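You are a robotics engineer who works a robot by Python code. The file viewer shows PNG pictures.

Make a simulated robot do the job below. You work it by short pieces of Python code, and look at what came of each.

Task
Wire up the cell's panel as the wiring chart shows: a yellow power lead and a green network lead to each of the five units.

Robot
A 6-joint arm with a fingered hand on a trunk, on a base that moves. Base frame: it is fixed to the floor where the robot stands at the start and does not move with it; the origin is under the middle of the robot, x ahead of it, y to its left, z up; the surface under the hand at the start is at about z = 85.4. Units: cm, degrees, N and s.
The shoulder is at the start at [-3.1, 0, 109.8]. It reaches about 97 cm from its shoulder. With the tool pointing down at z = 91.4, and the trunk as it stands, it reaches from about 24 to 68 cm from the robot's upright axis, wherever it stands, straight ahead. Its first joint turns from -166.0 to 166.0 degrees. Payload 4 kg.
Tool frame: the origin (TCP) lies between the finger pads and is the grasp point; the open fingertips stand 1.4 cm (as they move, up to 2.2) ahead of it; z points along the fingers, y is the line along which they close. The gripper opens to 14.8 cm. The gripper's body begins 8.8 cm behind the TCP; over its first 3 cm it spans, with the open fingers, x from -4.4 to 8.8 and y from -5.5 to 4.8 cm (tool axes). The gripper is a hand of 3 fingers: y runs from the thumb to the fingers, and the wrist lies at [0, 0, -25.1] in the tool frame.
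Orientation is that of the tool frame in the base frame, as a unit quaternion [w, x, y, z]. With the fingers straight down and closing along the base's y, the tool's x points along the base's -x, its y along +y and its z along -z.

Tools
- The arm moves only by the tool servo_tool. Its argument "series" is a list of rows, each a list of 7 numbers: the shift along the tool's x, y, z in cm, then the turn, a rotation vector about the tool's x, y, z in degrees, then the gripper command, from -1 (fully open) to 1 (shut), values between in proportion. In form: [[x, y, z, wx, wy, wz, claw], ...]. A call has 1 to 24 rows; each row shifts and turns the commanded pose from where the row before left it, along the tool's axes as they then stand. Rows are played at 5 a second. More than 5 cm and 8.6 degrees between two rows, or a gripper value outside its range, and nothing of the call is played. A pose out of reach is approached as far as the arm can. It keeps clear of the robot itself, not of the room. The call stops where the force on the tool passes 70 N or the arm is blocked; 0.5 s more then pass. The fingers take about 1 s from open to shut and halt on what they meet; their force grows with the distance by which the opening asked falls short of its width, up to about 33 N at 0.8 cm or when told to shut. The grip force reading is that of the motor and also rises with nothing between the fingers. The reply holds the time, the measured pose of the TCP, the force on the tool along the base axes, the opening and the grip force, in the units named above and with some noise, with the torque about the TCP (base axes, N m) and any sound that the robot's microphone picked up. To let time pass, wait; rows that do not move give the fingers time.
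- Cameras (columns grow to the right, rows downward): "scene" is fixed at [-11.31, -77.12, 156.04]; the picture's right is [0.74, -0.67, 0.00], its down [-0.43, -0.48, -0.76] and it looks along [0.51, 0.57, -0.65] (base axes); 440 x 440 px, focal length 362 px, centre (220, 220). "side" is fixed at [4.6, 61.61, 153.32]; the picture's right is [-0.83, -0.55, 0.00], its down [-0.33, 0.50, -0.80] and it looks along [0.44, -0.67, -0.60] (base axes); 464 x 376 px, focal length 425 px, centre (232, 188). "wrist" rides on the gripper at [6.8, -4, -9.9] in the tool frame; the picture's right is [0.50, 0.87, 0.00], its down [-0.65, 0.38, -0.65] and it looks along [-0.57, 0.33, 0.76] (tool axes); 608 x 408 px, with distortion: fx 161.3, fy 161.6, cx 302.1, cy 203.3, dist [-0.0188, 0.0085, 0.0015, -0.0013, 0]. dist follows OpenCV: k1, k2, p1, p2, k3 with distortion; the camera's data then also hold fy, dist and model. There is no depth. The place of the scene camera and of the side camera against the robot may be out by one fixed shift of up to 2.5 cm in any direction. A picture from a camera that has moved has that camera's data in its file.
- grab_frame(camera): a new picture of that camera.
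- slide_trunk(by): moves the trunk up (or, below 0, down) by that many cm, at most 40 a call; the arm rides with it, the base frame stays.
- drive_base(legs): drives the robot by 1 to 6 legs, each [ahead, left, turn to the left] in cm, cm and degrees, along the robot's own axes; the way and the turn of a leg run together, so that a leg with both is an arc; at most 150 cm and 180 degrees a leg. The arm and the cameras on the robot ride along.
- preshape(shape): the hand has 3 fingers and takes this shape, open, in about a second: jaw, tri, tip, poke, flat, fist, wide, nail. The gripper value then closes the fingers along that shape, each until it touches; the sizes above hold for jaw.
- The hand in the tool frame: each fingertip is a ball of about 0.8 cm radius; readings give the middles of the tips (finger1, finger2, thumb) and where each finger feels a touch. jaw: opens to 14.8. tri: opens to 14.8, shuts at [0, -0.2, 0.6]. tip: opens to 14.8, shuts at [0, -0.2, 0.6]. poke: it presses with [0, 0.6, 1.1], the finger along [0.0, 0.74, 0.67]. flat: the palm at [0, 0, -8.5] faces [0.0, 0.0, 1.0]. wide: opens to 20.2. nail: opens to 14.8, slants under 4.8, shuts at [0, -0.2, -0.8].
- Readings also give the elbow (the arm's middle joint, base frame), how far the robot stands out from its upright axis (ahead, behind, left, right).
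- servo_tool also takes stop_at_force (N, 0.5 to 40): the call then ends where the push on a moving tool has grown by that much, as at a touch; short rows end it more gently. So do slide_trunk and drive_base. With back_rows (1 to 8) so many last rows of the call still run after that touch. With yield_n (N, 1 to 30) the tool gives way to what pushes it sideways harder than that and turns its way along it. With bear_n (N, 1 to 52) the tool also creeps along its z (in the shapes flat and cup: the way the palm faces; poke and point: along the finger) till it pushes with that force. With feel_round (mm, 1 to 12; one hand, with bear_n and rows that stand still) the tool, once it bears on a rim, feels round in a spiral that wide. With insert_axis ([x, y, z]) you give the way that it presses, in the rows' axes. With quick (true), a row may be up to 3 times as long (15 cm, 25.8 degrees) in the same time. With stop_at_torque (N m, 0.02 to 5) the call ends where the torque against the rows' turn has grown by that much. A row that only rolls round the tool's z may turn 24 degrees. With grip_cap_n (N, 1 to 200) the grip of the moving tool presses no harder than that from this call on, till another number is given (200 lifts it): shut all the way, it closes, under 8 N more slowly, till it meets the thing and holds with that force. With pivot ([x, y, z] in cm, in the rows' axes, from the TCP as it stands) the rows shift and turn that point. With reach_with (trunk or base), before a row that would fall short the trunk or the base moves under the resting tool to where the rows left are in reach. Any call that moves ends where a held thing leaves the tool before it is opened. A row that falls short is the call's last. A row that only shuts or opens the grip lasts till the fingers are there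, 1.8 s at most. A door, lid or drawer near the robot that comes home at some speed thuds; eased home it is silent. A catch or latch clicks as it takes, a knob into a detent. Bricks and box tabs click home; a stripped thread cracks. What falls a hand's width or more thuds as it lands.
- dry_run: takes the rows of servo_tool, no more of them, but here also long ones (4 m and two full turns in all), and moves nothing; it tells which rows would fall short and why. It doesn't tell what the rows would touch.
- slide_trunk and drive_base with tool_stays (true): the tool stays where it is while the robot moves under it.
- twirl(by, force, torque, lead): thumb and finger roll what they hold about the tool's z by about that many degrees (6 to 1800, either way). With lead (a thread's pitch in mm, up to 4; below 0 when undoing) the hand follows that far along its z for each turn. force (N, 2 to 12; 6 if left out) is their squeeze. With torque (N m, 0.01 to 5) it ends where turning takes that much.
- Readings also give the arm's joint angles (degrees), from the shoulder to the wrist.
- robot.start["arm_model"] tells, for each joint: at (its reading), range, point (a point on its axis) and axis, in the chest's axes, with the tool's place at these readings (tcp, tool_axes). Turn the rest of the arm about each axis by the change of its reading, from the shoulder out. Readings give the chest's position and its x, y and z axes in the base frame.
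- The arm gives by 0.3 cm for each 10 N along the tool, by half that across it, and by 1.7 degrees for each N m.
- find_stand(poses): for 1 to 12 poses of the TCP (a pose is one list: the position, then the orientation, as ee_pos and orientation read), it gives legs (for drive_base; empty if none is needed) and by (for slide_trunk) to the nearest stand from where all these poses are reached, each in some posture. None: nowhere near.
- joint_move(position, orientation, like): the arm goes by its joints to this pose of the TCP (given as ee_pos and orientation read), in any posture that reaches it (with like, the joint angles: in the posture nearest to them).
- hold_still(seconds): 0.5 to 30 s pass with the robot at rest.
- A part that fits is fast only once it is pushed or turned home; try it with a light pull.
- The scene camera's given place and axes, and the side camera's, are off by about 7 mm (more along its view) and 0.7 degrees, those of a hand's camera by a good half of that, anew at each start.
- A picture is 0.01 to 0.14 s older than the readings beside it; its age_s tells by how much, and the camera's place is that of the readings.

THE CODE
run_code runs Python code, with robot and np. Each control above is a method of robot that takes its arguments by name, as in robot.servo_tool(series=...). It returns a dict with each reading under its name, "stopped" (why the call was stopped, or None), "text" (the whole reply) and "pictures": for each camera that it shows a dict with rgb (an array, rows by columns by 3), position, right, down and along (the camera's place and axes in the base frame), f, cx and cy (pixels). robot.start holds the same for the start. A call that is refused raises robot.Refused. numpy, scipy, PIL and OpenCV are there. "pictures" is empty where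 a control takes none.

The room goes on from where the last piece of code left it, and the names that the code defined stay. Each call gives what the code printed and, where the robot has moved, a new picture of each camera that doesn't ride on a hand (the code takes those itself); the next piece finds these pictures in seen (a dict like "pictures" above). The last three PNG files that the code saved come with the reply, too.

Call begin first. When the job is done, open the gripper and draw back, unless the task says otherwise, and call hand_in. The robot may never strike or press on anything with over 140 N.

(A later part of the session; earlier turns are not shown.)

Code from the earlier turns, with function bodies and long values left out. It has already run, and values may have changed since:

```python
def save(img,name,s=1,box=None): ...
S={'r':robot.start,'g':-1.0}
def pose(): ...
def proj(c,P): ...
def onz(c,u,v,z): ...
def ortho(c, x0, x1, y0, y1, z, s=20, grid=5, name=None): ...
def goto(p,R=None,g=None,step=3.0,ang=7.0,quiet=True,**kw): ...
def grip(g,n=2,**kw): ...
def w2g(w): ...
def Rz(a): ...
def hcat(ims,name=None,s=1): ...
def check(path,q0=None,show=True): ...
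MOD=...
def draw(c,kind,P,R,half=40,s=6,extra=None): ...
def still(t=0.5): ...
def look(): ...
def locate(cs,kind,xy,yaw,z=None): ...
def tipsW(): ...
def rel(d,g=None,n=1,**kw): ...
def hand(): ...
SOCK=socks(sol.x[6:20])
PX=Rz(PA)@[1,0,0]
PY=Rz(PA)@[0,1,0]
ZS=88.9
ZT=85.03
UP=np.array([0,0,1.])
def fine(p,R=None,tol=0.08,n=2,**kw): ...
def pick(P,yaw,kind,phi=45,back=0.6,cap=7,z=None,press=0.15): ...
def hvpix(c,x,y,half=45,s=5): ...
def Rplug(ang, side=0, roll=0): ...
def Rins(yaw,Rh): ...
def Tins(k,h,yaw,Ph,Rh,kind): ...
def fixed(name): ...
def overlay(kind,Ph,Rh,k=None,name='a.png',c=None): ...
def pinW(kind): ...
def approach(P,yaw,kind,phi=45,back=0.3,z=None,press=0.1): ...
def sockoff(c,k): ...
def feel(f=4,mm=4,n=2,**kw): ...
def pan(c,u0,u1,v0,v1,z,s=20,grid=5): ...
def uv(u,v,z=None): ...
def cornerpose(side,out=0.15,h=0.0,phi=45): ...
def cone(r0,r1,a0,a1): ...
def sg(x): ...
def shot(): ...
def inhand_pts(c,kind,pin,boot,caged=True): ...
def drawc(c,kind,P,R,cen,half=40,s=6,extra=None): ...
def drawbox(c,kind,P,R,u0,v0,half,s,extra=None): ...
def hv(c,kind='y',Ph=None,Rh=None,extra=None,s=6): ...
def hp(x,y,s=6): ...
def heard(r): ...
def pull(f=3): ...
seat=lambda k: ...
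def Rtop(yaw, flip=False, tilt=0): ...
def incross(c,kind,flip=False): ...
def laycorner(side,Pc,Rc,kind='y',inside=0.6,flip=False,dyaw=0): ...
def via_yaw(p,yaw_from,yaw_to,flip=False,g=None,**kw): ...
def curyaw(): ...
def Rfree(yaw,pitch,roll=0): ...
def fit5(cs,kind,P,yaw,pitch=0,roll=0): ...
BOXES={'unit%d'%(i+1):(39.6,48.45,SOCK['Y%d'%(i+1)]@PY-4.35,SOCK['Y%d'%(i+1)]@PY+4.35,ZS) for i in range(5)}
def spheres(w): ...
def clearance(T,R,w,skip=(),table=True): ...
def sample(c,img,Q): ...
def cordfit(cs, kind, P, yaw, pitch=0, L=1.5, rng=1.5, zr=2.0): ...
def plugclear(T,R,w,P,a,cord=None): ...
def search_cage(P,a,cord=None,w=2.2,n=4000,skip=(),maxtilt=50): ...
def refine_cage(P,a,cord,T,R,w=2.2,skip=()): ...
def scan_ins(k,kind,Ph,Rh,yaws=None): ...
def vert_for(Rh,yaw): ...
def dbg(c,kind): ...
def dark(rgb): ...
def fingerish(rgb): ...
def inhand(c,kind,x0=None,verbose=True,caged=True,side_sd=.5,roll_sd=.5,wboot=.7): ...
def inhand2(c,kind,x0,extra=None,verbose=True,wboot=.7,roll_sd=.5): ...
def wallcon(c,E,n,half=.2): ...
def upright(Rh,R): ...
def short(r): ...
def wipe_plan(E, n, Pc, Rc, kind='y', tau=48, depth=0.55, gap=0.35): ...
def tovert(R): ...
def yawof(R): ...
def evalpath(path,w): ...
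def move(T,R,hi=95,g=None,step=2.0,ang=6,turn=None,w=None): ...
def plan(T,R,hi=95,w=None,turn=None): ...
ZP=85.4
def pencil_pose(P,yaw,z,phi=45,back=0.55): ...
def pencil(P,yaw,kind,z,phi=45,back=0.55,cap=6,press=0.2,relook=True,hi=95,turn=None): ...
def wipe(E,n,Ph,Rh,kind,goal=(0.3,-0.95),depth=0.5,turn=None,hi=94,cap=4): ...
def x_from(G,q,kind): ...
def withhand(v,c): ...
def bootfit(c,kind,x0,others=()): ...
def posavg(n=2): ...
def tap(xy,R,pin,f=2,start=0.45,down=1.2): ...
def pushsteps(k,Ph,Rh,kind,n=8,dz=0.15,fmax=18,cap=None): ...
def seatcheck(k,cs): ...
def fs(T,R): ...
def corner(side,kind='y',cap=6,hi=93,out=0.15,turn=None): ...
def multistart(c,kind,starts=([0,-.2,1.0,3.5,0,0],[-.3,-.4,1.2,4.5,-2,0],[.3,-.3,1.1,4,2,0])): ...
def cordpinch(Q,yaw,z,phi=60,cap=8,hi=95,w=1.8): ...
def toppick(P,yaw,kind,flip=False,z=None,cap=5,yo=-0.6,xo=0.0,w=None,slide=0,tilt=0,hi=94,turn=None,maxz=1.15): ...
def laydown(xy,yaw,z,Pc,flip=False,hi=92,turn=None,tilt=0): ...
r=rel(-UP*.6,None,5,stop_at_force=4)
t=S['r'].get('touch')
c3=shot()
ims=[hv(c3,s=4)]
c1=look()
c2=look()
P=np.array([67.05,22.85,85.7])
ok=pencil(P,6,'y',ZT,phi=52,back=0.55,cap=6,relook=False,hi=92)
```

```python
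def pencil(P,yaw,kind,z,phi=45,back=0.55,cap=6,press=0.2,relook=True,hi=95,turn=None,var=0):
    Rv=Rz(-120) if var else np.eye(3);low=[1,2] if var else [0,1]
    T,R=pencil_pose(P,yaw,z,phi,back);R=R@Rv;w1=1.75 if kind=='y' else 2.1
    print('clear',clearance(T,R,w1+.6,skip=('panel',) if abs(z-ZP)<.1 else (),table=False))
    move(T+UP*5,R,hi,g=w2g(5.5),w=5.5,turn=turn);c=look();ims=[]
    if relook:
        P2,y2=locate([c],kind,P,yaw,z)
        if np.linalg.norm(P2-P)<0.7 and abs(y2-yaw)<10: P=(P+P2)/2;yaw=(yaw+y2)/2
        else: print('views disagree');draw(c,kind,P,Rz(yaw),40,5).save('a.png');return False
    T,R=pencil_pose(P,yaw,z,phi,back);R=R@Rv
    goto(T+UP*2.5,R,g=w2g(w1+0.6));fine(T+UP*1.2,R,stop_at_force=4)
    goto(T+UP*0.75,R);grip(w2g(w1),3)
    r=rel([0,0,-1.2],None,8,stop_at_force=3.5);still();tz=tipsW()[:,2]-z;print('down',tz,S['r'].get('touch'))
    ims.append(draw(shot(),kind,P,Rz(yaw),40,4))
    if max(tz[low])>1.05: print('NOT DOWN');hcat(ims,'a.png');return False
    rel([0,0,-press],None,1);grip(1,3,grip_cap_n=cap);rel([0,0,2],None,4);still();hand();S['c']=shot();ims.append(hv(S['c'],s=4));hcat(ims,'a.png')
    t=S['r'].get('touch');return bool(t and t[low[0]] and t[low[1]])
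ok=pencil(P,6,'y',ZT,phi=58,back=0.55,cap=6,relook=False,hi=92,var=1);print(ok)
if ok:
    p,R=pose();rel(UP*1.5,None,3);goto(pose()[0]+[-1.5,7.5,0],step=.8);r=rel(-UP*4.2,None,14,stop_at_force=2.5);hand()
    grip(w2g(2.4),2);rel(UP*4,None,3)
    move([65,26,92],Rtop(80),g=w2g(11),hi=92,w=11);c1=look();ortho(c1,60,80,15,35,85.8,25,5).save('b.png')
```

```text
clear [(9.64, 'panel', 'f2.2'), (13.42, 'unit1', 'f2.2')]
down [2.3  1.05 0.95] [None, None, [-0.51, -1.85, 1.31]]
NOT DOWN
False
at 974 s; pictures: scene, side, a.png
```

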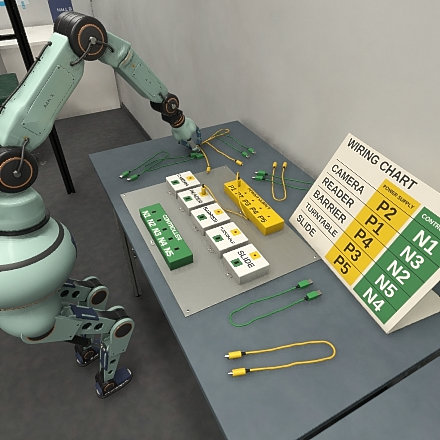

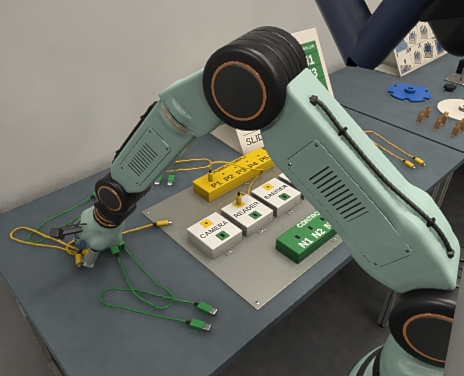

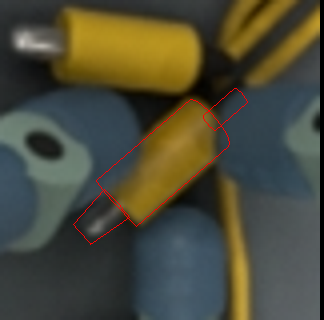

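```python
rel([0,0,-0.25],None,1);grip(1,3,grip_cap_n=6);rel([0,0,2],None,4);still();hand();t=S['r'].get('touch')
if t and t[1] and t[2]:
    rel(UP*1.0,None,2);goto(pose()[0]+[-1.0,7.5,0],step=.8);r=rel(-UP*3.6,None,14,stop_at_force=2.5);hand()
    grip(w2g(2.4),2)
rel(UP*4,None,3)
move([65,26,92],Rtop(80),g=w2g(11),hi=92,w=11);c1=look();ortho(c1,60,80,15,35,85.8,25,5).save('b.png')
```

```text
tips [[0.61, 0.4, 0.56], [-0.57, 0.39, 0.61], [-0.02, -0.66, 0.65]] w 0.01 gf 5.9 F [-0.08, 0.08, 0.0] {} None
at 982 s; pictures: scene, side, b.png
```

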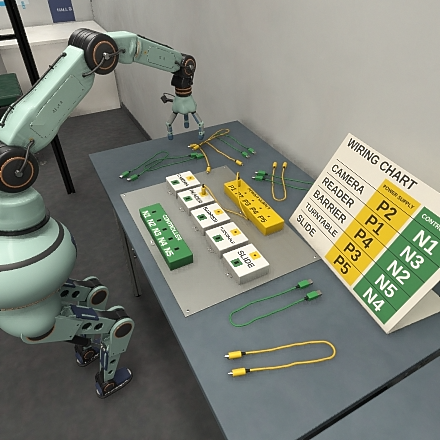

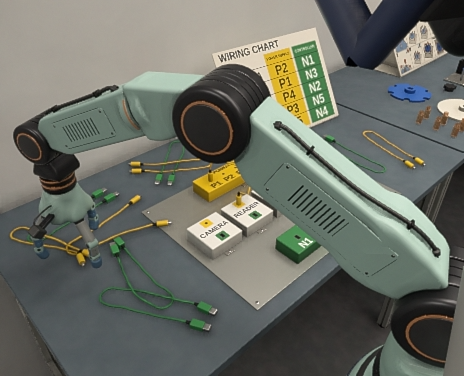

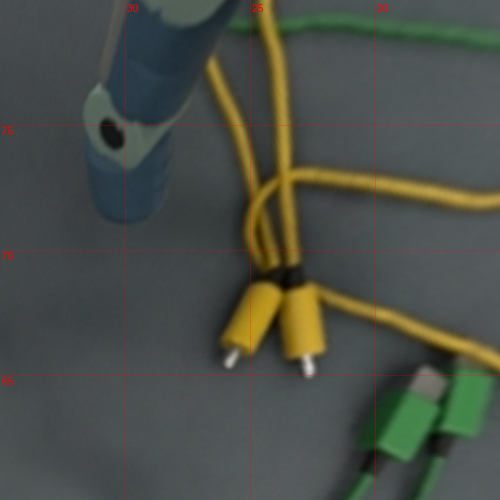

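```python
Q=onz(c1,*proj(c1,[76.6,26.2,85.8])[0],85.25);print(Q)
c=cordpinch(Q,33,ZT,cap=12,hi=92);p,R=pose();ims=[]
def crop(c,P,half=45,s=4): return draw(c,'y',P,None,half,s)
for d in ([-1.2,0,4],[-4.5,-.8,7.5],[-6,-1.2,11],[-6,-1.2,16]):
    goto(p+d,R,step=1.0);still();ims.append(crop(fixed('side'),np.array([70,24,90.]),42,4))
hand();hcat(ims,'a.png')
```

```text
[77.09 25.95 85.25]
down [1.11 1.08 2.36] None
tips [[0.57, 0.43, 0.76], [-0.46, 0.42, 0.78], [-0.01, -0.51, 0.9]] w 0.03 gf 11.9 F [0.0, -0.86, 3.26] {} None
tips [[0.44, 0.39, 0.65], [-0.38, 0.4, 0.64], [0.05, -0.61, 0.67]] w 0.03 gf 11.6 F [0.14, -0.11, 0.11] {} None
at 1012 s; pictures: scene, side, a.png
```

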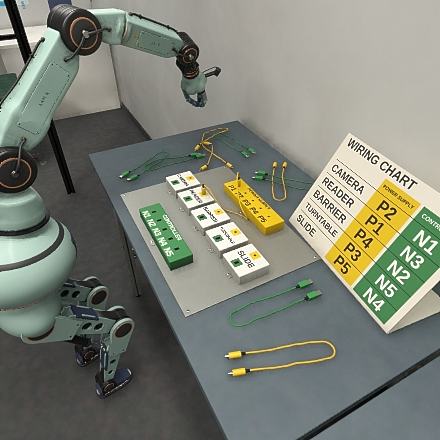

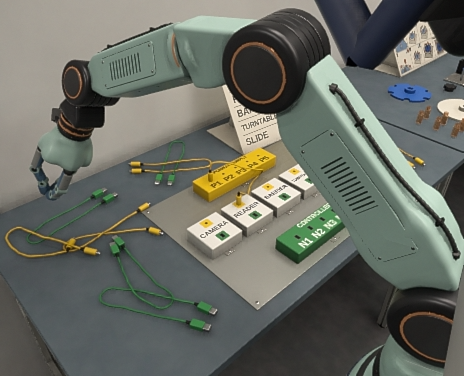

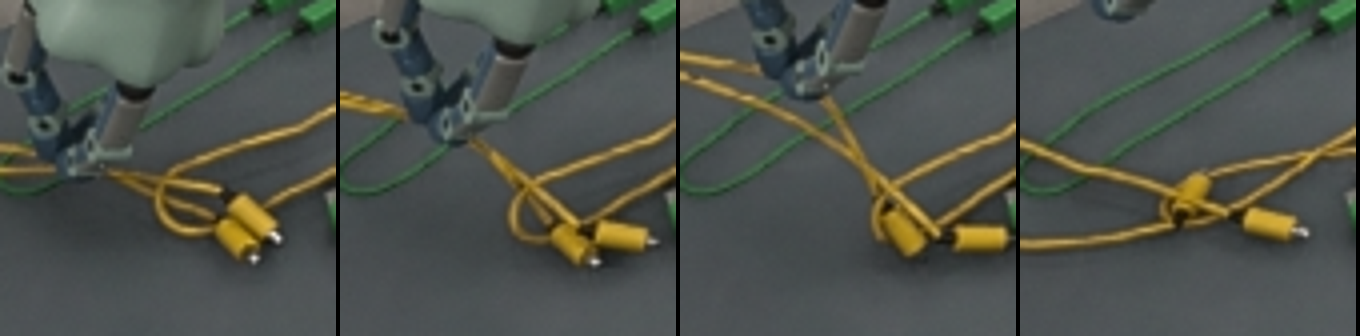

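```python
grip(w2g(3),1);move([65,27,92],Rtop(170),g=w2g(12),hi=94,w=12);c1=look();move([65,25,92],Rtop(70),hi=92);c2=look()
hcat([ortho(x,60,80,14,38,85.8,28,5) for x in (c1,c2)],'a.png')
```

```text
at 1031 s; pictures: scene, side, a.png
```

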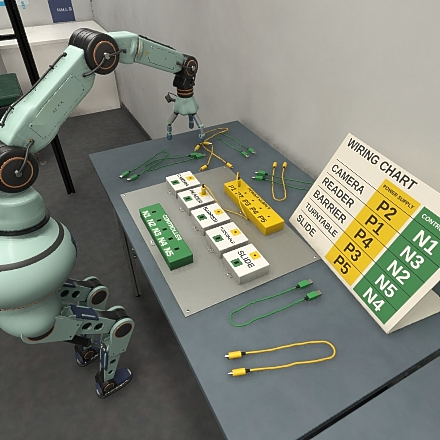

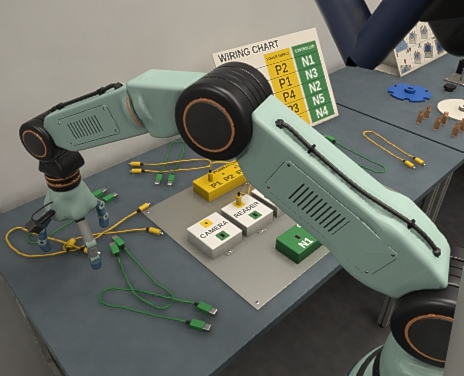

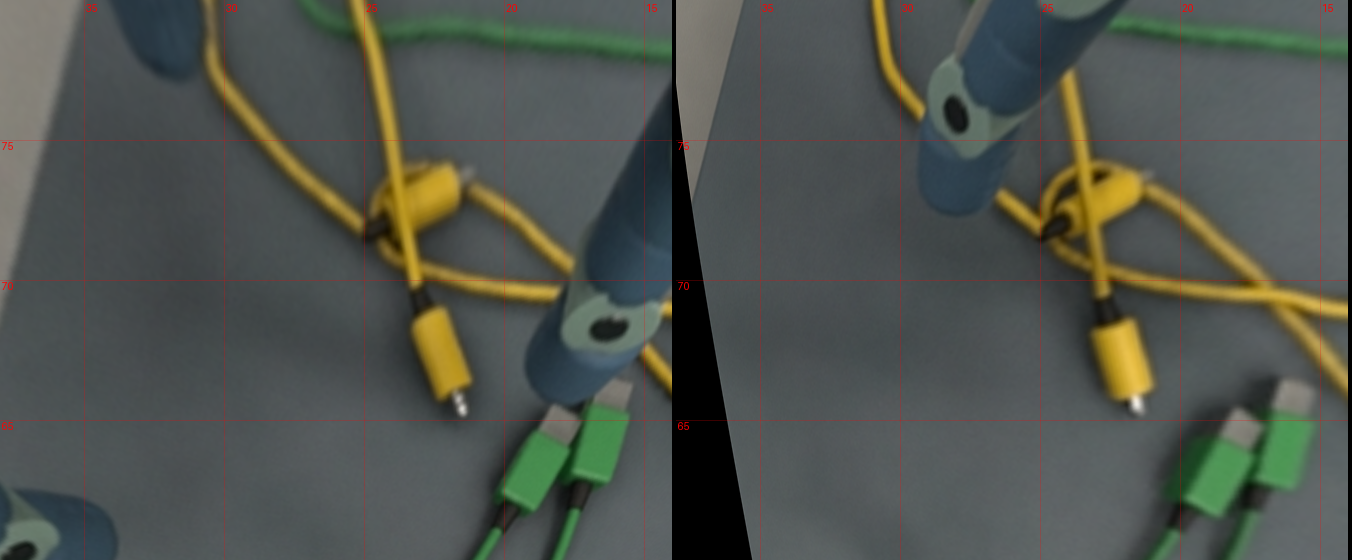

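```python
P,yaw=locate([c1,c2],'y',[67.3,22.2],195)
if toppick(P,yaw,'y',flip=True,xo=-0.15,hi=92,cap=6):
    c3=shot();Pc,Rc=incross(c3,'y',True)
    goto(pose()[0]+[-3,0,9],step=1.2);hand()
    laydown(uv(45,26.5),-75,ZT,Pc,flip=True,hi=96)
    move([52,17,100],Rtop(150),g=w2g(13),hi=96,w=13);c1=look()
    hcat([hv(c3,'y',Pc,Rc,s=4),ortho(c1,38,85,-5,38,85.7,15,5)],'a.png')
else: hcat([hv(S['c0']),hv(shot())],'a.png')
```

```text
plug [67.35 22.16 85.63] yaw 200.5 rms 0.270
down [1.03 0.92 0.95] [[1.56, 1.03, 1.47], None, None]
tips [[0.97, 0.63, 0.54], [-1.1, 0.61, 0.48], [0.03, -1.8, 0.65]] w 1.44 gf 6.1 F [0.24, 0.21, -0.25] {'touch': [[0.88, 0.08, 0.5], [-1.07, 0.1, 0.71], [0.0, -1.19, 0.62]]} None
cross [  0.02  -0.62   0.77  -7.09 -12.  ] rms 0.167
tips [[0.86, 0.54, 0.34], [-1.02, 0.57, 0.4], [0.03, -1.8, 0.65]] w 1.62 gf 6.1 F [-0.4, -0.3, -0.3] {'touch': [[0.91, 0.15, 0.48], [-0.96, 0.09, 0.63], [0.02, -1.22, 0.66]]} None
laid: tips [1.07 1.04 0.93] [[1.02, -0.05, 0.54], [-1.01, 0.13, 0.57], [0.09, -1.21, 0.72]]
at 1060 s; pictures: scene, side, a.png
```

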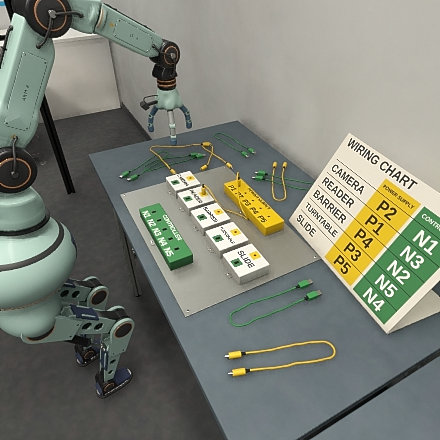

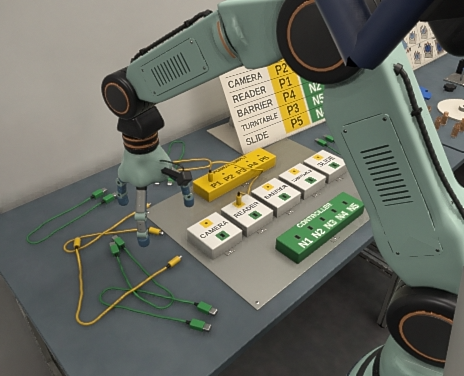

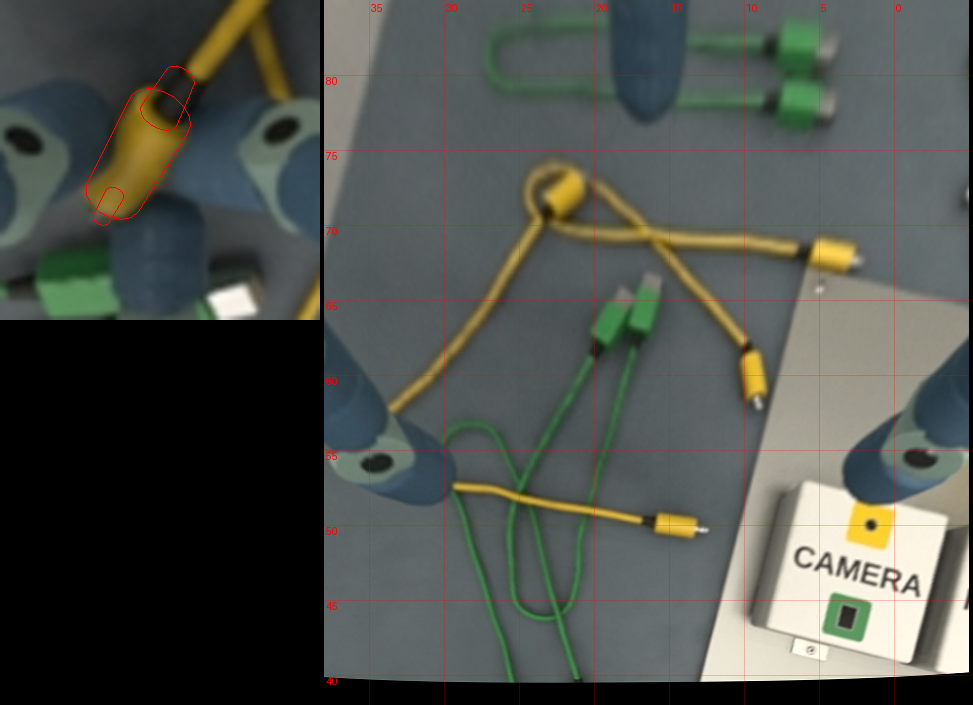

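```python
import inspect
print(pose())
```

```text
save (img, name, s=1, box=None)
q2R (q)
R2q (R)
upd (r)
pose ()
proj (c, P)
ray (c, u, v)
onz (c, u, v, z)
tri (rays)
ortho (c, x0, x1, y0, y1, z, s=20, grid=5, name=None)
least_squares (fun, x0, jac='2-point', bounds=(-inf, inf), method='trf', ftol=1e-08, xtol=1e-08, gtol=1e-08, x_scale=None, loss='linear', f_scale=1.0, diff_step=None, tr_solver=None, tr_options=None, jac_sparsity=None, max_nfev=None, verbose=0, args=(), kwargs=None, callback=None, workers=None)
fk_chest (q)
chest ()
fk (q, ch=None)
rows_to (p0, R0, p1, R1, g, step=3.0, ang=7.0, n=None)
brief (r=None)
goto (p, R=None, g=None, step=3.0, ang=7.0, quiet=True, **kw)
grip (g, n=2, **kw)
w2g (w)
Rz (a)
shot ()
view (P, a, tilt=0)
sheet (cs, name, cols=4, s=0.6)
o2w (u, v)
tri2 (a, b)
patch (c, P, h=1.8, s=20)
sockmontage (views, name)
plane (c, P, ex, ey, W, H, s)
detect (c, k, P=None, h=1.6, s=20)
camR (c)
fix (c, x)
res (x)
calib (c, pts)
hcat (ims, name=None, s=1)
ik (p, R, q0=None, ch=None)
margin (q)
check (path, q0=None, show=True)
frame (z, x)
Rpick (yaw, phi)
cyl (r, a0, a1, n=16)
box (w, h, a0, a1)
colour (rgb, kind)
sdist (c, pts, U)
draw (c, kind, P, R, half=40, s=6, extra=None)
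roi (c, P, rad=3.2)
fitplug (cs, kind, model, x0, prior=None, occl=None, its=3)
flat (kind, z=None)
locate (cs, kind, xy, yaw, z=None)
still (t=0.5)
look ()
occl (c, U)
dimfit (cs, kind, xy, yaw)
tipsW ()
rel (d, g=None, n=1, **kw)
hand ()
handview (c, half=45, s=5)
tl (a, t)
socks (y)
fine (p, R=None, tol=0.08, n=2, **kw)
pick (P, yaw, kind, phi=45, back=0.6, cap=7, z=None, press=0.15)
hvpix (c, x, y, half=45, s=5)
Rplug (ang, side=0, roll=0)
inhand_pts (c, kind, pin, boot, caged=True)
Rins (yaw, Rh)
Tins (k, h, yaw, Ph, Rh, kind)
fixed (name)
overlay (kind, Ph, Rh, k=None, name='a.png', c=None)
pinW (kind)
approach (P, yaw, kind, phi=45, back=0.3, z=None, press=0.1)
sockoff (c, k)
feel (f=4, mm=4, n=2, **kw)
pan (c, u0, u1, v0, v1, z, s=20, grid=5)
uv (u, v, z=None)
cornerpose (side, out=0.15, h=0.0, phi=45)
cone (r0, r1, a0, a1)
dark (rgb)
sg (x)
inhand (c, kind, x0=None, verbose=True, caged=True, side_sd=0.5, roll_sd=0.5, wboot=0.7)
drawc (c, kind, P, R, cen, half=40, s=6, extra=None)
drawbox (c, kind, P, R, u0, v0, half, s, extra=None)
hv (c, kind='y', Ph=None, Rh=None, extra=None, s=6)
hp (x, y, s=6)
heard (r)
pull (f=3)
seat (k)
Rtop (yaw, flip=False, tilt=0)
toppick (P, yaw, kind, flip=False, z=None, cap=5, yo=-0.6, xo=0.0, w=None, slide=0, tilt=0, hi=94, turn=None, maxz=1.15)
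incross (c, kind, flip=False)
laycorner (side, Pc, Rc, kind='y', inside=0.6, flip=False, dyaw=0)
via_yaw (p, yaw_from, yaw_to, flip=False, g=None, **kw)
curyaw ()
laydown (xy, yaw, z, Pc, flip=False, hi=92, turn=None, tilt=0)
Rfree (yaw, pitch, roll=0)
fit5 (cs, kind, P, yaw, pitch=0, roll=0)
spheres (w)
clearance (T, R, w, skip=(), table=True)
sample (c, img, Q)
cordfit (cs, kind, P, yaw, pitch=0, L=1.5, rng=1.5, zr=2.0)
plugclear (T, R, w, P, a, cord=None)
search_cage (P, a, cord=None, w=2.2, n=4000, skip=(), maxtilt=50)
minimize (fun, x0, args=(), method=None, jac=None, hess=None, hessp=None, bounds=None, constraints=(), tol=None, callback=None, options=None)
refine_cage (P, a, cord, T, R, w=2.2, skip=())
scan_ins (k, kind, Ph, Rh, yaws=None)
vert_for (Rh, yaw)
dbg (c, kind)
fingerish (rgb)
inhand2 (c, kind, x0, extra=None, verbose=True, wboot=0.7, roll_sd=0.5)
wallcon (c, E, n, half=0.2)
upright (Rh, R)
short (r)
wipe_plan (E, n, Pc, Rc, kind='y', tau=48, depth=0.55, gap=0.35)
tovert (R)
yawof (R)
evalpath (path, w)
plan (T, R, hi=95, w=None, turn=None)
move (T, R, hi=95, g=None, step=2.0, ang=6, turn=None, w=None)
pencil_pose (P, yaw, z, phi=45, back=0.55)
corner (side, kind='y', cap=6, hi=93, out=0.15, turn=None)
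wipe (E, n, Ph, Rh, kind, goal=(0.3, -0.95), depth=0.5, turn=None, hi=94, cap=4)
x_from (G, q, kind)
bootfit (c, kind, x0, others=())
withhand (v, c)
posavg (n=2)
tap (xy, R, pin, f=2, start=0.45, down=1.2)
pushsteps (k, Ph, Rh, kind, n=8, dz=0.15, fmax=18, cap=None)
seatcheck (k, cs)
fs (T, R)
multistart (c, kind, starts=([0, -0.2, 1.0, 3.5, 0, 0], [-0.3, -0.4, 1.2, 4.5, -2, 0], [0.3, -0.3, 1.1, 4, 2, 0]))
cordpinch (Q, yaw, z, phi=60, cap=8, hi=95, w=1.8)
crop (c, P, half=45, s=4)
(array([52.11, 16.9 , 99.99]), array([[-0.87,  0.5 , -0.  ],
       [ 0.5 ,  0.87, -0.01],
       [-0.  , -0.01, -1.  ]]))
at 1060 s; pictures: none, as the robot has not moved
```

```python
print({k:(v['L']) for k,v in MOD.items()})
si=fixed('side');sc=fixed('scene');c=shot()
hcat([ortho(si,25,95,-30,45,ZT+.4,10),ortho(sc,10,95,-65,20,ZT+.4,700/85)],'a.png')
save(c['rgb'],'b.png',2)
```

```text
{'y': 2.2, 'g': 2.45}
at 1060 s; pictures: a.png, b.png
```

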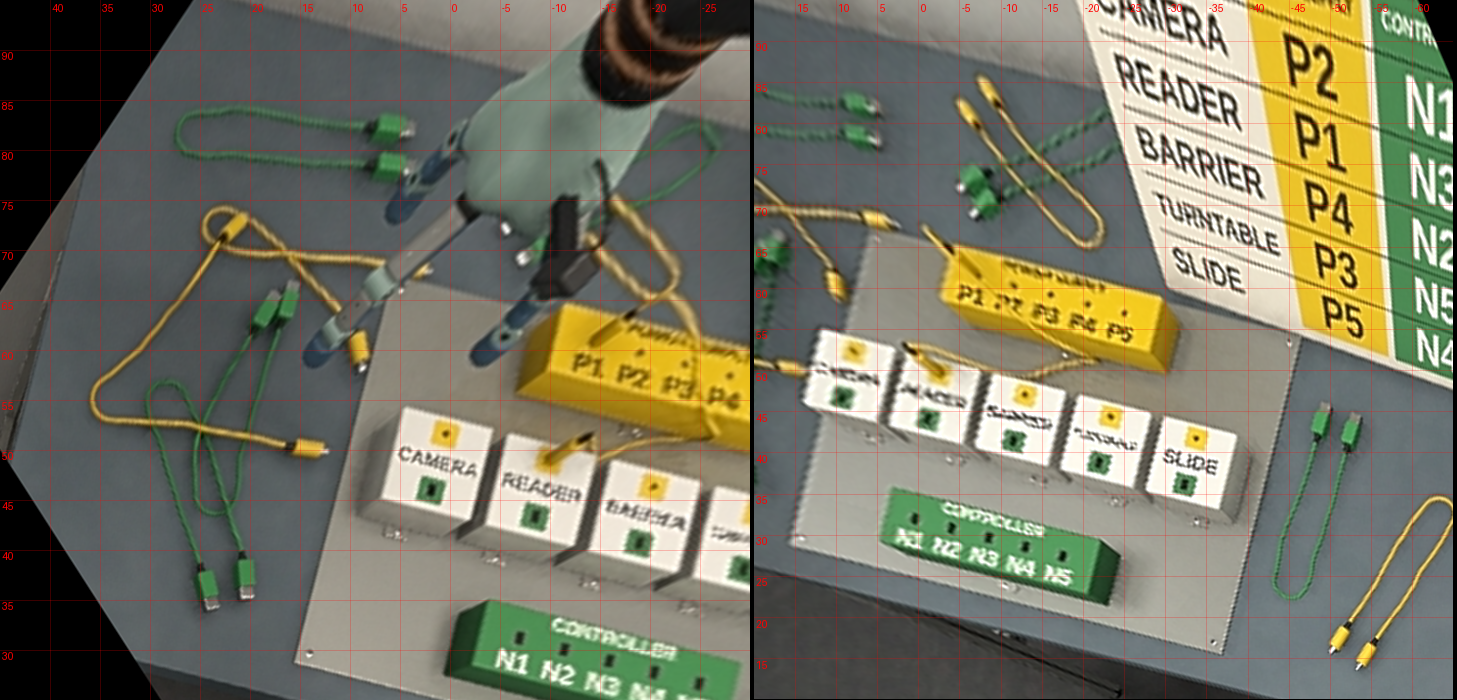

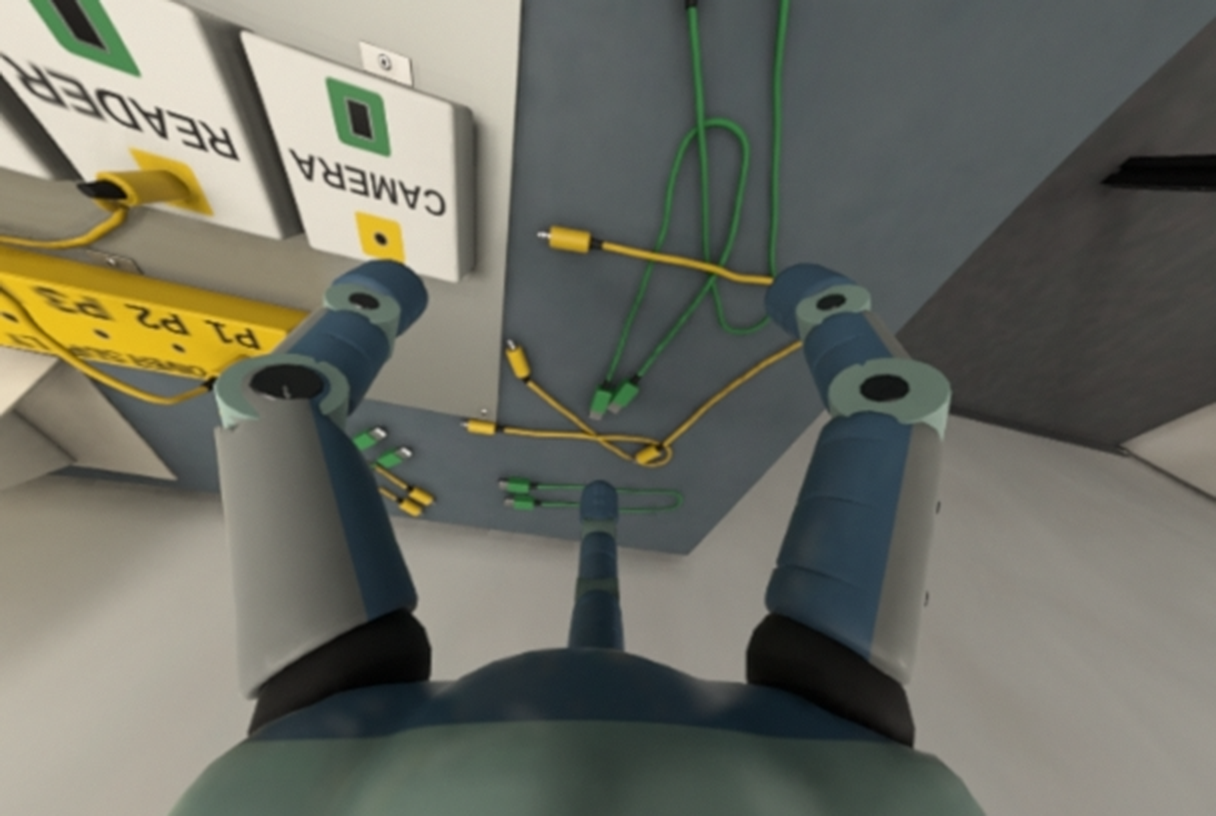

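```python
P,yaw=locate([c,si],'y',(50,14.2),-97,ZT)
ok=pencil(P,yaw,'y',ZT);print(ok)
```

```text
plug [49.97 14.58 85.63] yaw -97.6 rms 0.210
clear [(2.86, 'panel', 'f3.0tip'), (4.41, 'unit1', 'f3.0tip')]
plug [50.16 14.53 85.63] yaw -97.6 rms 0.129
down [0.81 0.72 2.51] [[1.13, 1.18, 1.42], [-1.09, 1.07, 1.56], None]
tips [[1.25, 0.54, 0.59], [-1.13, 0.47, 0.63], [-0.04, -0.64, 0.39]] w 0.55 gf 5.9 F [0.04, -0.01, -0.09] {'touch': [[0.62, 0.6, 0.7], [-0.6, 0.57, 0.71], [-0.13, -0.09, 0.8]]} None
True
at 1075 s; pictures: scene, side, a.png
```

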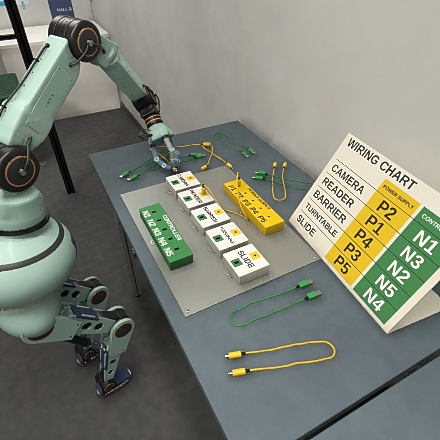

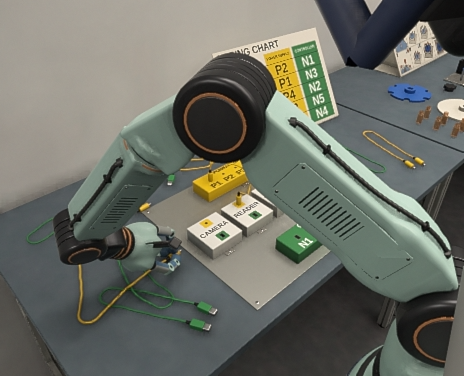

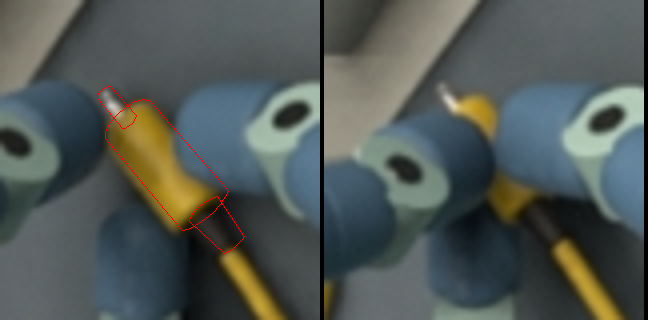

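```python
ok=corner('L');print(ok)
hcat(S['ims']+[hv(S['c'],s=4)],'a.png')
```

```text
clear [(0.47, 'unit1', 'f1.0tip'), (2.68, 'panel', 'f1.0tip')]
on corner [-0.07 -0.2   0.93]
sunk [0.4  0.35 1.67] [None, None, [0.15, -0.91, 1.0]] [-0.6, 4.1, 8.2] None
tips [[1.16, 0.55, 0.52], [-1.29, 0.73, 0.57], [0.02, -1.26, 0.5]] w 1.32 gf 5.0 F [-0.32, 0.01, 4.67] {'touch': [[0.62, 0.54, 0.55], [-0.75, 0.38, 0.6], [-0.01, -0.88, 0.89]]} None
tips [[1.16, 0.55, 0.52], [-1.13, 0.48, 0.6], [0.02, -1.18, 0.44]] w 1.25 gf 6.0 F [0.02, -0.16, -0.01] {'touch': [[0.56, 0.48, 0.62], [-0.72, 0.44, 0.73], [-0.03, -0.71, 0.81]]} None
True
at 1087 s; pictures: scene, side, a.png
```

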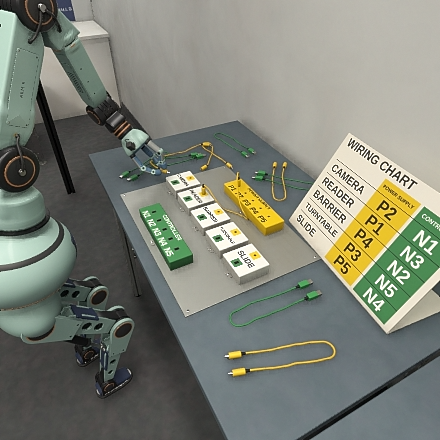

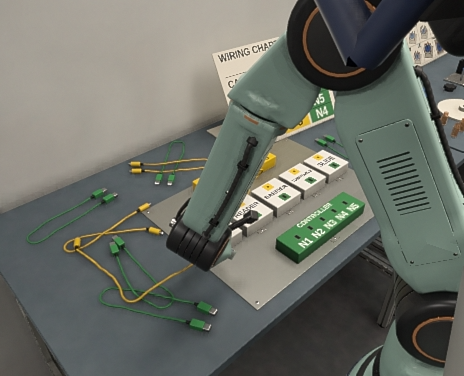

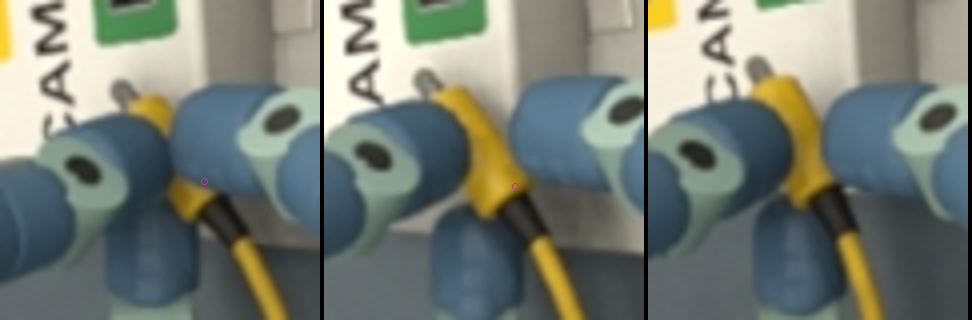

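```python
Ph,Rh,xh=multistart(S['c'],'y')
hv(S['c'],'y',Ph,Rh).save('a.png')
scan_ins('Y1','y',Ph,Rh)
print(pose(),S['r']['joint angles'])
```

```text
in hand [ 0.21 -0.4   1.21 41.92 11.55  0.01] rms 0.115 pri [ 0.76  0.07 -0.28  0.01  0.1  -0.42] tip [ 0.65 -1.84  2.81]
-180 [(0.37, 'unit1', 'f3.0tip'), (3.55, 'unit2', 'f3.2')] [ 18.  13.   0. 139. -13. -24.  -6.] 0.00
-150 [(0.37, 'unit1', 'f3.0tip'), (1.35, 'unit2', 'f3.2')] [ 32.  17.   0. 131. -76. -36.  19.] 0.00
-120 [(0.37, 'unit1', 'f3.0tip'), (1.06, 'unit2', 'f3.1')] [  37.   25.    0.  115.   69.   53. -155.] 0.00
-90 [(0.37, 'unit1', 'f3.0tip'), (1.06, 'unit2', 'f3.1')] [  35.   34.    0.   96.   48.   71. -158.] 0.00
-60 [(0.37, 'unit1', 'f3.0tip'), (2.0, 'Y2', 'cam')] [  30.   44.    0.   76.   32.   89. -167.] 0.00
-30 [(0.37, 'unit1', 'f3.0tip'), (2.46, 'P1', 'cam')] [  23.   51.    0.   59.   17.  102. -181.] 0.00
0 [(0.37, 'unit1', 'f3.0tip'), (3.87, 'panel', 'f3.0tip')] [ 15.  53.   0.  54.   0. 107. 160.] 0.00
30 [(0.37, 'unit1', 'f3.0tip'), (3.87, 'panel', 'f3.0tip')] [  7.  49.   0.  62. -16.  99. 141.] 0.00
60 [(0.37, 'unit1', 'f3.0tip'), (3.87, 'panel', 'f3.0tip')] [  0.  40.   0.  80. -31.  84. 128.] 0.00
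90 [(0.37, 'unit1', 'f3.0tip'), (3.87, 'panel', 'f3.0tip')] [ -4.  31.   0. 100. -47.  65. 121.] 0.00
120 [(0.37, 'unit1', 'f3.0tip'), (3.87, 'panel', 'f3.0tip')] [ -5.  21.   0. 119. -72.  46. 120.] 0.00
150 [(0.37, 'unit1', 'f3.0tip'), (3.87, 'panel', 'f3.0tip')] [  3.  14.   0. 134.  64. -29. -46.] 0.00
(array([42.4 , 10.85, 92.03]), array([[-0.86, -0.36,  0.36],
       [-0.51,  0.61, -0.61],
       [-0.  , -0.71, -0.71]])) [-16.1, 13.0, 0.0, 136.7, -84.1, 45.9, -29.8]
at 1087 s; pictures: a.png
```

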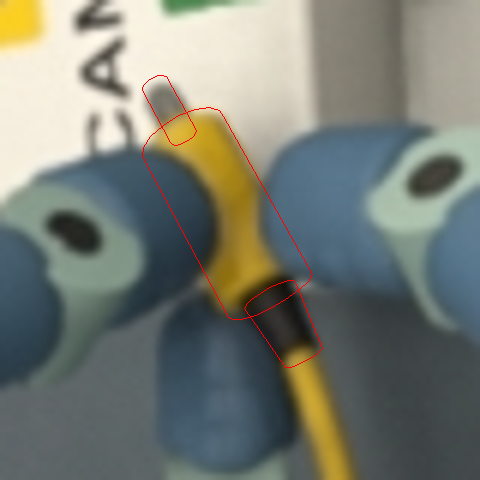

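```python
E=uv(44,BOXES['unit1'][3],ZS)
ok=wipe(E,-PY,Ph,Rh,'y');print(ok)
still();c=shot();hand()
x0=x_from(*S['guess'],'y')
Ph,Rh,xh=multistart(c,'y',starts=(x0,[0,-.2,1.3,2,0,0],[0,0,2.3,1,0,0]))
hcat(S['ims']+[hv(S['c'],s=4),hv(c,'y',Ph,Rh,s=4)],'a.png')
```

```text
wipe dist 0.96 [(1.2, 'unit1', 'f3.0tip'), (4.44, 'panel', 'f3.0tip')]
tips [[1.25, 0.5, 0.62], [-1.19, 0.52, 0.51], [-0.06, -1.05, 0.44]] w 1.34 gf 4.2 F [-0.1, 0.68, -0.52] {'touch': [[0.72, 0.52, 0.62], [-0.58, 0.4, 0.76], None]} None
True
tips [[1.23, 0.46, 0.49], [-1.19, 0.52, 0.51], [0.06, -0.99, 0.47]] w 1.35 gf 4.1 F [-0.16, -0.05, -0.08] {'touch': [[0.59, 0.44, 0.6], [-0.5, 0.42, 0.69], [0.03, -0.4, 0.75]]} None
in hand [ 0.32 -0.26  1.37 33.34 15.98  0.  ] rms 0.114 pri [ 0.86  0.32 -0.25  0.    0.6   0.56] tip [ 0.93 -1.43  3.14]
at 1099 s; pictures: scene, side, a.png
```

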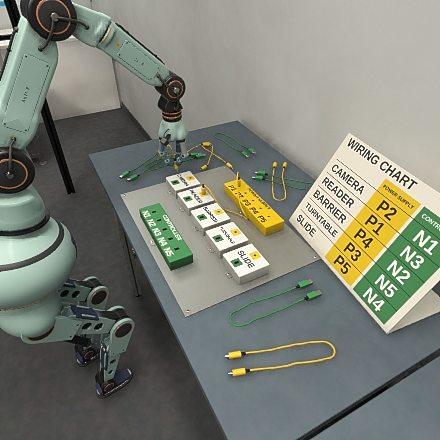

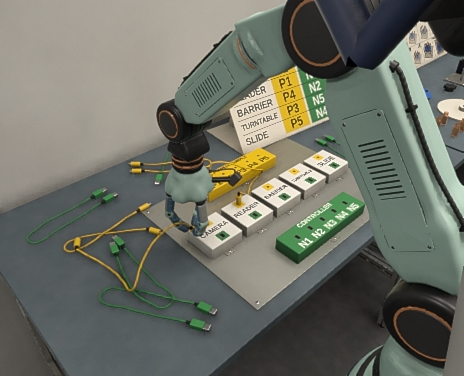

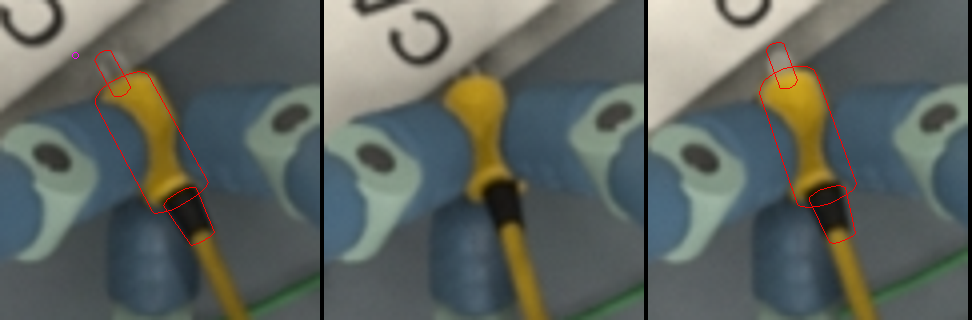

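```python
ok=wipe(E,-PY,Ph,Rh,'y',goal=(0.1,-0.3),hi=92);print(ok)
still();c=shot();hand()
x0=x_from(*S['guess'],'y')
Ph,Rh,xh=multistart(c,'y',starts=(x0,[0,-.2,1.3,2,0,0],[0,0,2.3,1,0,0]))
si=fixed('side');sc=fixed('scene')
Pw=c['tp']+c['tR']@Ph;Rw=c['tR']@Rh
hcat(S['ims']+[hv(S['c'],s=4),hv(c,'y',Ph,Rh,s=4),draw(si,'y',Pw,Rw,20,8)],'a.png')
```

```text
wipe dist 1.40 [(1.46, 'unit1', 'f3.0tip'), (4.77, 'panel', 'f1.0tip')]
goto: err 0.22 cm 0.2 deg pos [47.86, 9.56, 91.92] F [0.6, 0.2, 0.3] w 1.14 gf 3.1 q [9.4, 17.8, 0.0, 108.6, 2.1, 44.2, -122.8] stop: stopped in row 3: the held thing left the tool; the commanded pose is now the measured one
tips [[1.18, 0.59, 0.53], [-1.11, 0.53, 0.55], [-0.03, -1.1, 0.48]] w 1.14 gf 3.5 F [0.04, 0.39, 0.28] {'touch': [[0.6, 0.35, 0.7], [-0.57, 0.28, 0.64], None]} None
True
tips [[1.2, 0.53, 0.59], [-1.07, 0.44, 0.61], [0.02, -1.0, 0.52]] w 0.88 gf 4.1 F [-0.03, 0.37, -0.16] {'touch': [[0.59, 0.39, 0.73], [-0.51, 0.38, 0.74], [-0.01, -0.39, 0.7]]} None
in hand [ 0.43 -0.23  1.57 21.83 17.35 -0.  ] rms 0.108 pri [ 0.14 -0.05 -0.13 -0.    0.28  0.6 ] tip [ 1.09 -1.01  3.52]
at 1107 s; pictures: scene, side, a.png
```

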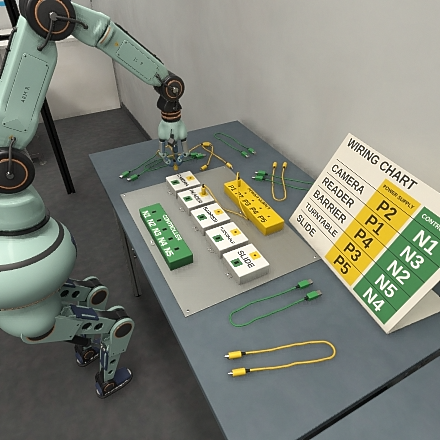

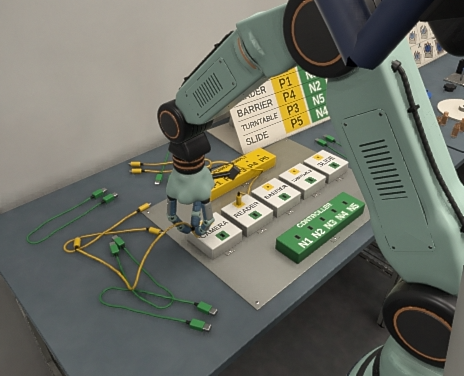

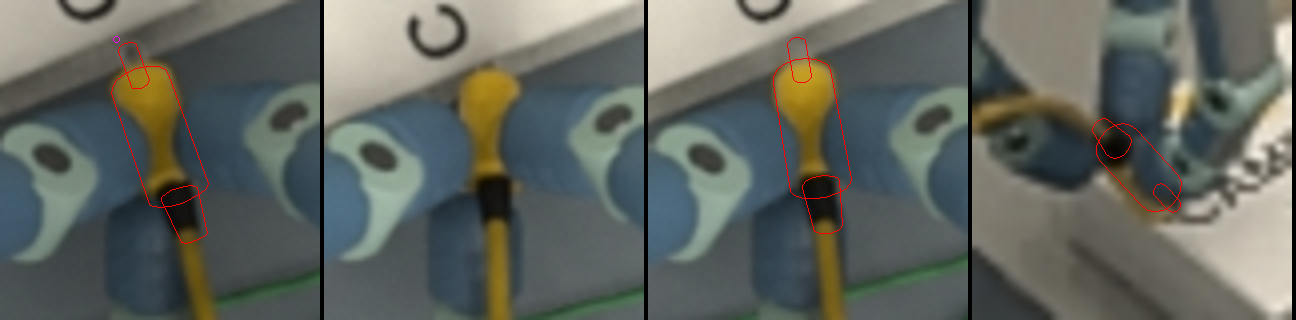

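```python
KK='Y1';grip(1,1,grip_cap_n=5)
Ri=upright(Rh,pose()[1]);pin=Ph+2.2*Rh[:,0]
T=SOCK[KK]-Ri@pin
print(clearance(T-UP*.9,Ri,1.0),check([(T+UP*1.5,Ri)]))
p0,R0=pose();goto(p0+UP*1.0,R0);goto(T+UP*1.5,Ri,step=1.2,ang=5);fine(T+UP*0.6,Ri,n=1,stop_at_force=3);still();hand()
c=shot();Ph,Rh,xh=inhand2(c,'y',xh);si=fixed('side');sc=fixed('scene')
Pw=c['tp']+c['tR']@Ph;Rw=c['tR']@Rh
hcat([hv(c,extra=[SOCK[KK]],s=5),hv(c,'y',Ph,Rh,extra=[SOCK[KK]],s=5),draw(si,'y',Pw,Rw,20,10,extra=[SOCK[KK]]),draw(sc,'y',Pw,Rw,20,10,extra=[SOCK[KK]])],'a.png')
```

```text
[49.3  3.2 94.2] [  30.   24.    0.  101.   38.   60. -165.] margin 7 err 0.00 j6min 60
[(1.1, 'unit1', 'f3.0tip'), (3.23, 'unit2', 'f3.1')] True
tips [[1.22, 0.5, 0.58], [-1.07, 0.44, 0.61], [0.08, -0.94, 0.36]] w 0.95 gf 5.4 F [0.09, 0.01, -0.49] {'touch': [[0.62, 0.37, 0.81], [-0.5, 0.36, 0.62], [0.05, -0.32, 0.72]]} None
in hand [ 0.91 -0.72  1.89 36.22 24.87  0.01] rms 0.186 pri [-1.07 -0.66 -0.18  0.01  0.72  0.38] tip [ 1.83 -1.9   3.5 ]
at 1113 s; pictures: scene, side, a.png
```

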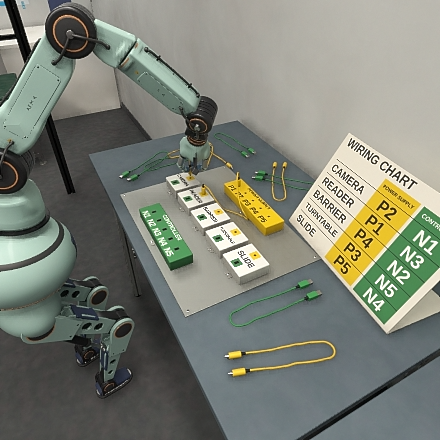

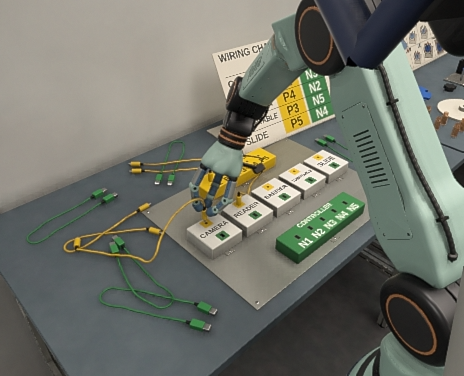

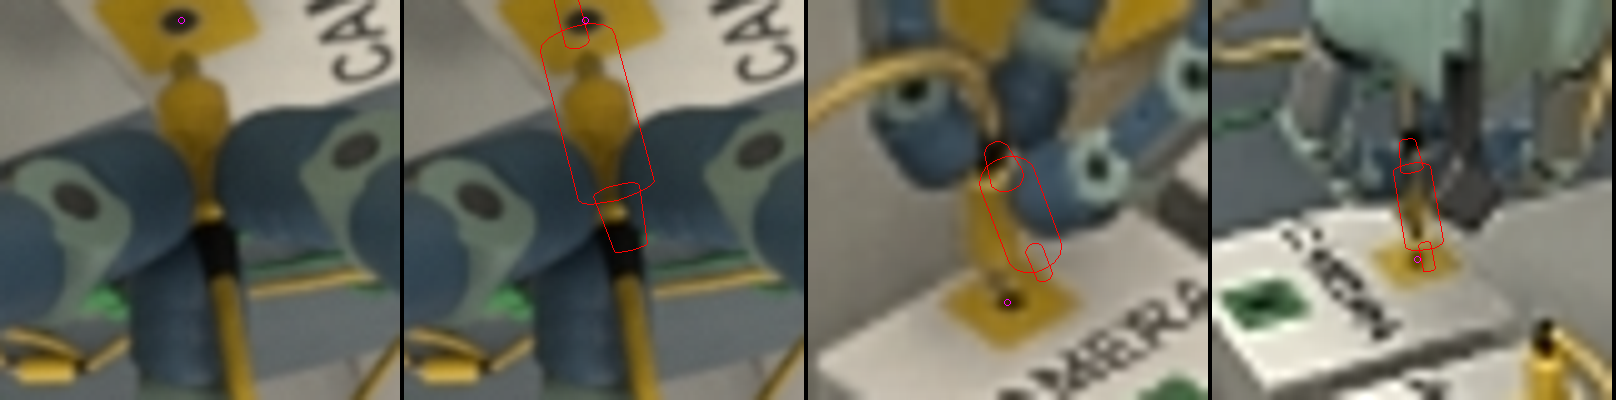

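```python
xh=np.array([.43,-.23,1.57,2.183,1.735,0]);Ph=xh[:3].copy();Rh=Rplug(xh[3]*10,xh[4]*10)
def three(c,si,sc,kind,k,Ph,Rh,name='a.png'):
    Pw=c['tp']+c['tR']@Ph;Rw=c['tR']@Rh
    hcat([draw(c,kind,Pw,Rw,35,7,extra=[SOCK[k]]),draw(si,kind,Pw,Rw,17,14,extra=[SOCK[k]]),draw(sc,kind,Pw,Rw,17,14,extra=[SOCK[k]])],name)
three(c,si,sc,'y',KK,Ph,Rh)
d=c['tp']+c['tR']@(Ph+2.2*Rh[:,0])-SOCK[KK];print(d@PX,d@PY,d[2])
```

```text
0.024259365573859097 -0.006037778243529634 0.7517655074028795
at 1113 s; pictures: a.png
```

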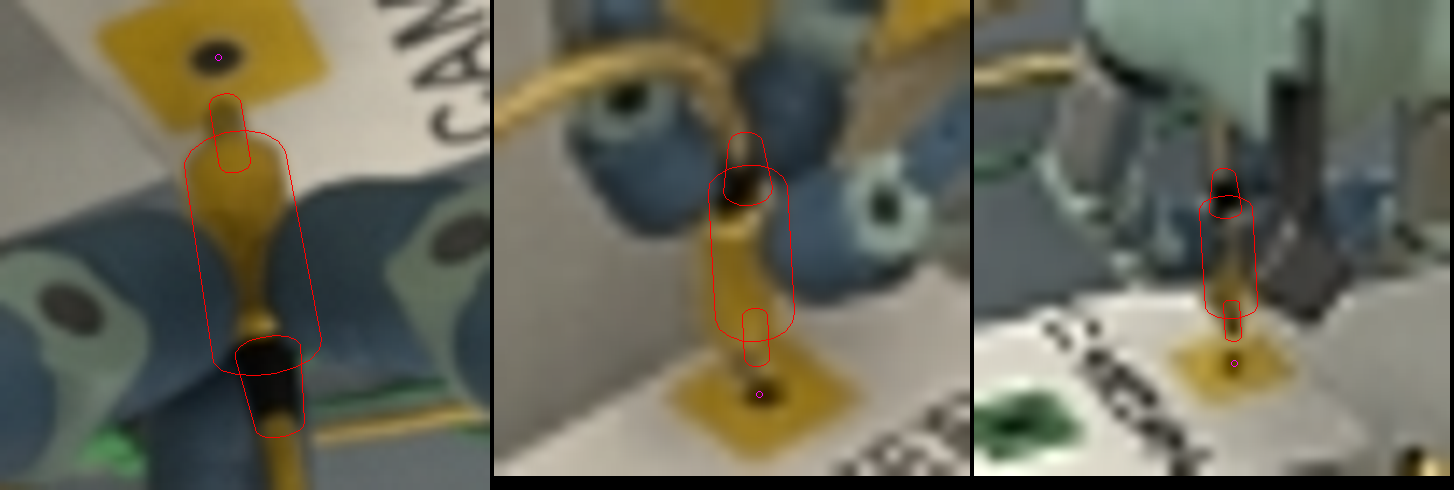

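```python
pin=Ph+2.2*Rh[:,0];Ri=upright(Rh,pose()[1])
ry=c['tp']+c['tR']@pin-c['position'];ry/=np.linalg.norm(ry);print('ray',ry,ry@PX,ry@PY)
off=ry*0.15
dz=tap(SOCK[KK][:2]-off[:2],Ri,pin,f=2,start=0.6,down=1.0)
c=shot();si=fixed('side');sc=fixed('scene');hand();three(c,si,sc,'y',KK,Ph,Rh)
```

```text
ray [ 0.41  0.67 -0.62] 0.22990796879566913 0.7507503344932402
tap at [-0.03 -0.11] -> tip off [ 0.08  0.02 -0.06] F [-0.47 -0.6   0.66] stopped
tips [[1.07, 0.45, 0.63], [-1.07, 0.44, 0.61], [0.08, -0.94, 0.36]] w 0.98 gf 5.1 F [-0.6, -0.47, 0.66] {'touch': [[0.65, 0.32, 0.65], [-0.5, 0.4, 0.66], [0.01, -0.31, 0.65]]} None
at 1118 s; pictures: scene, side, a.png
```

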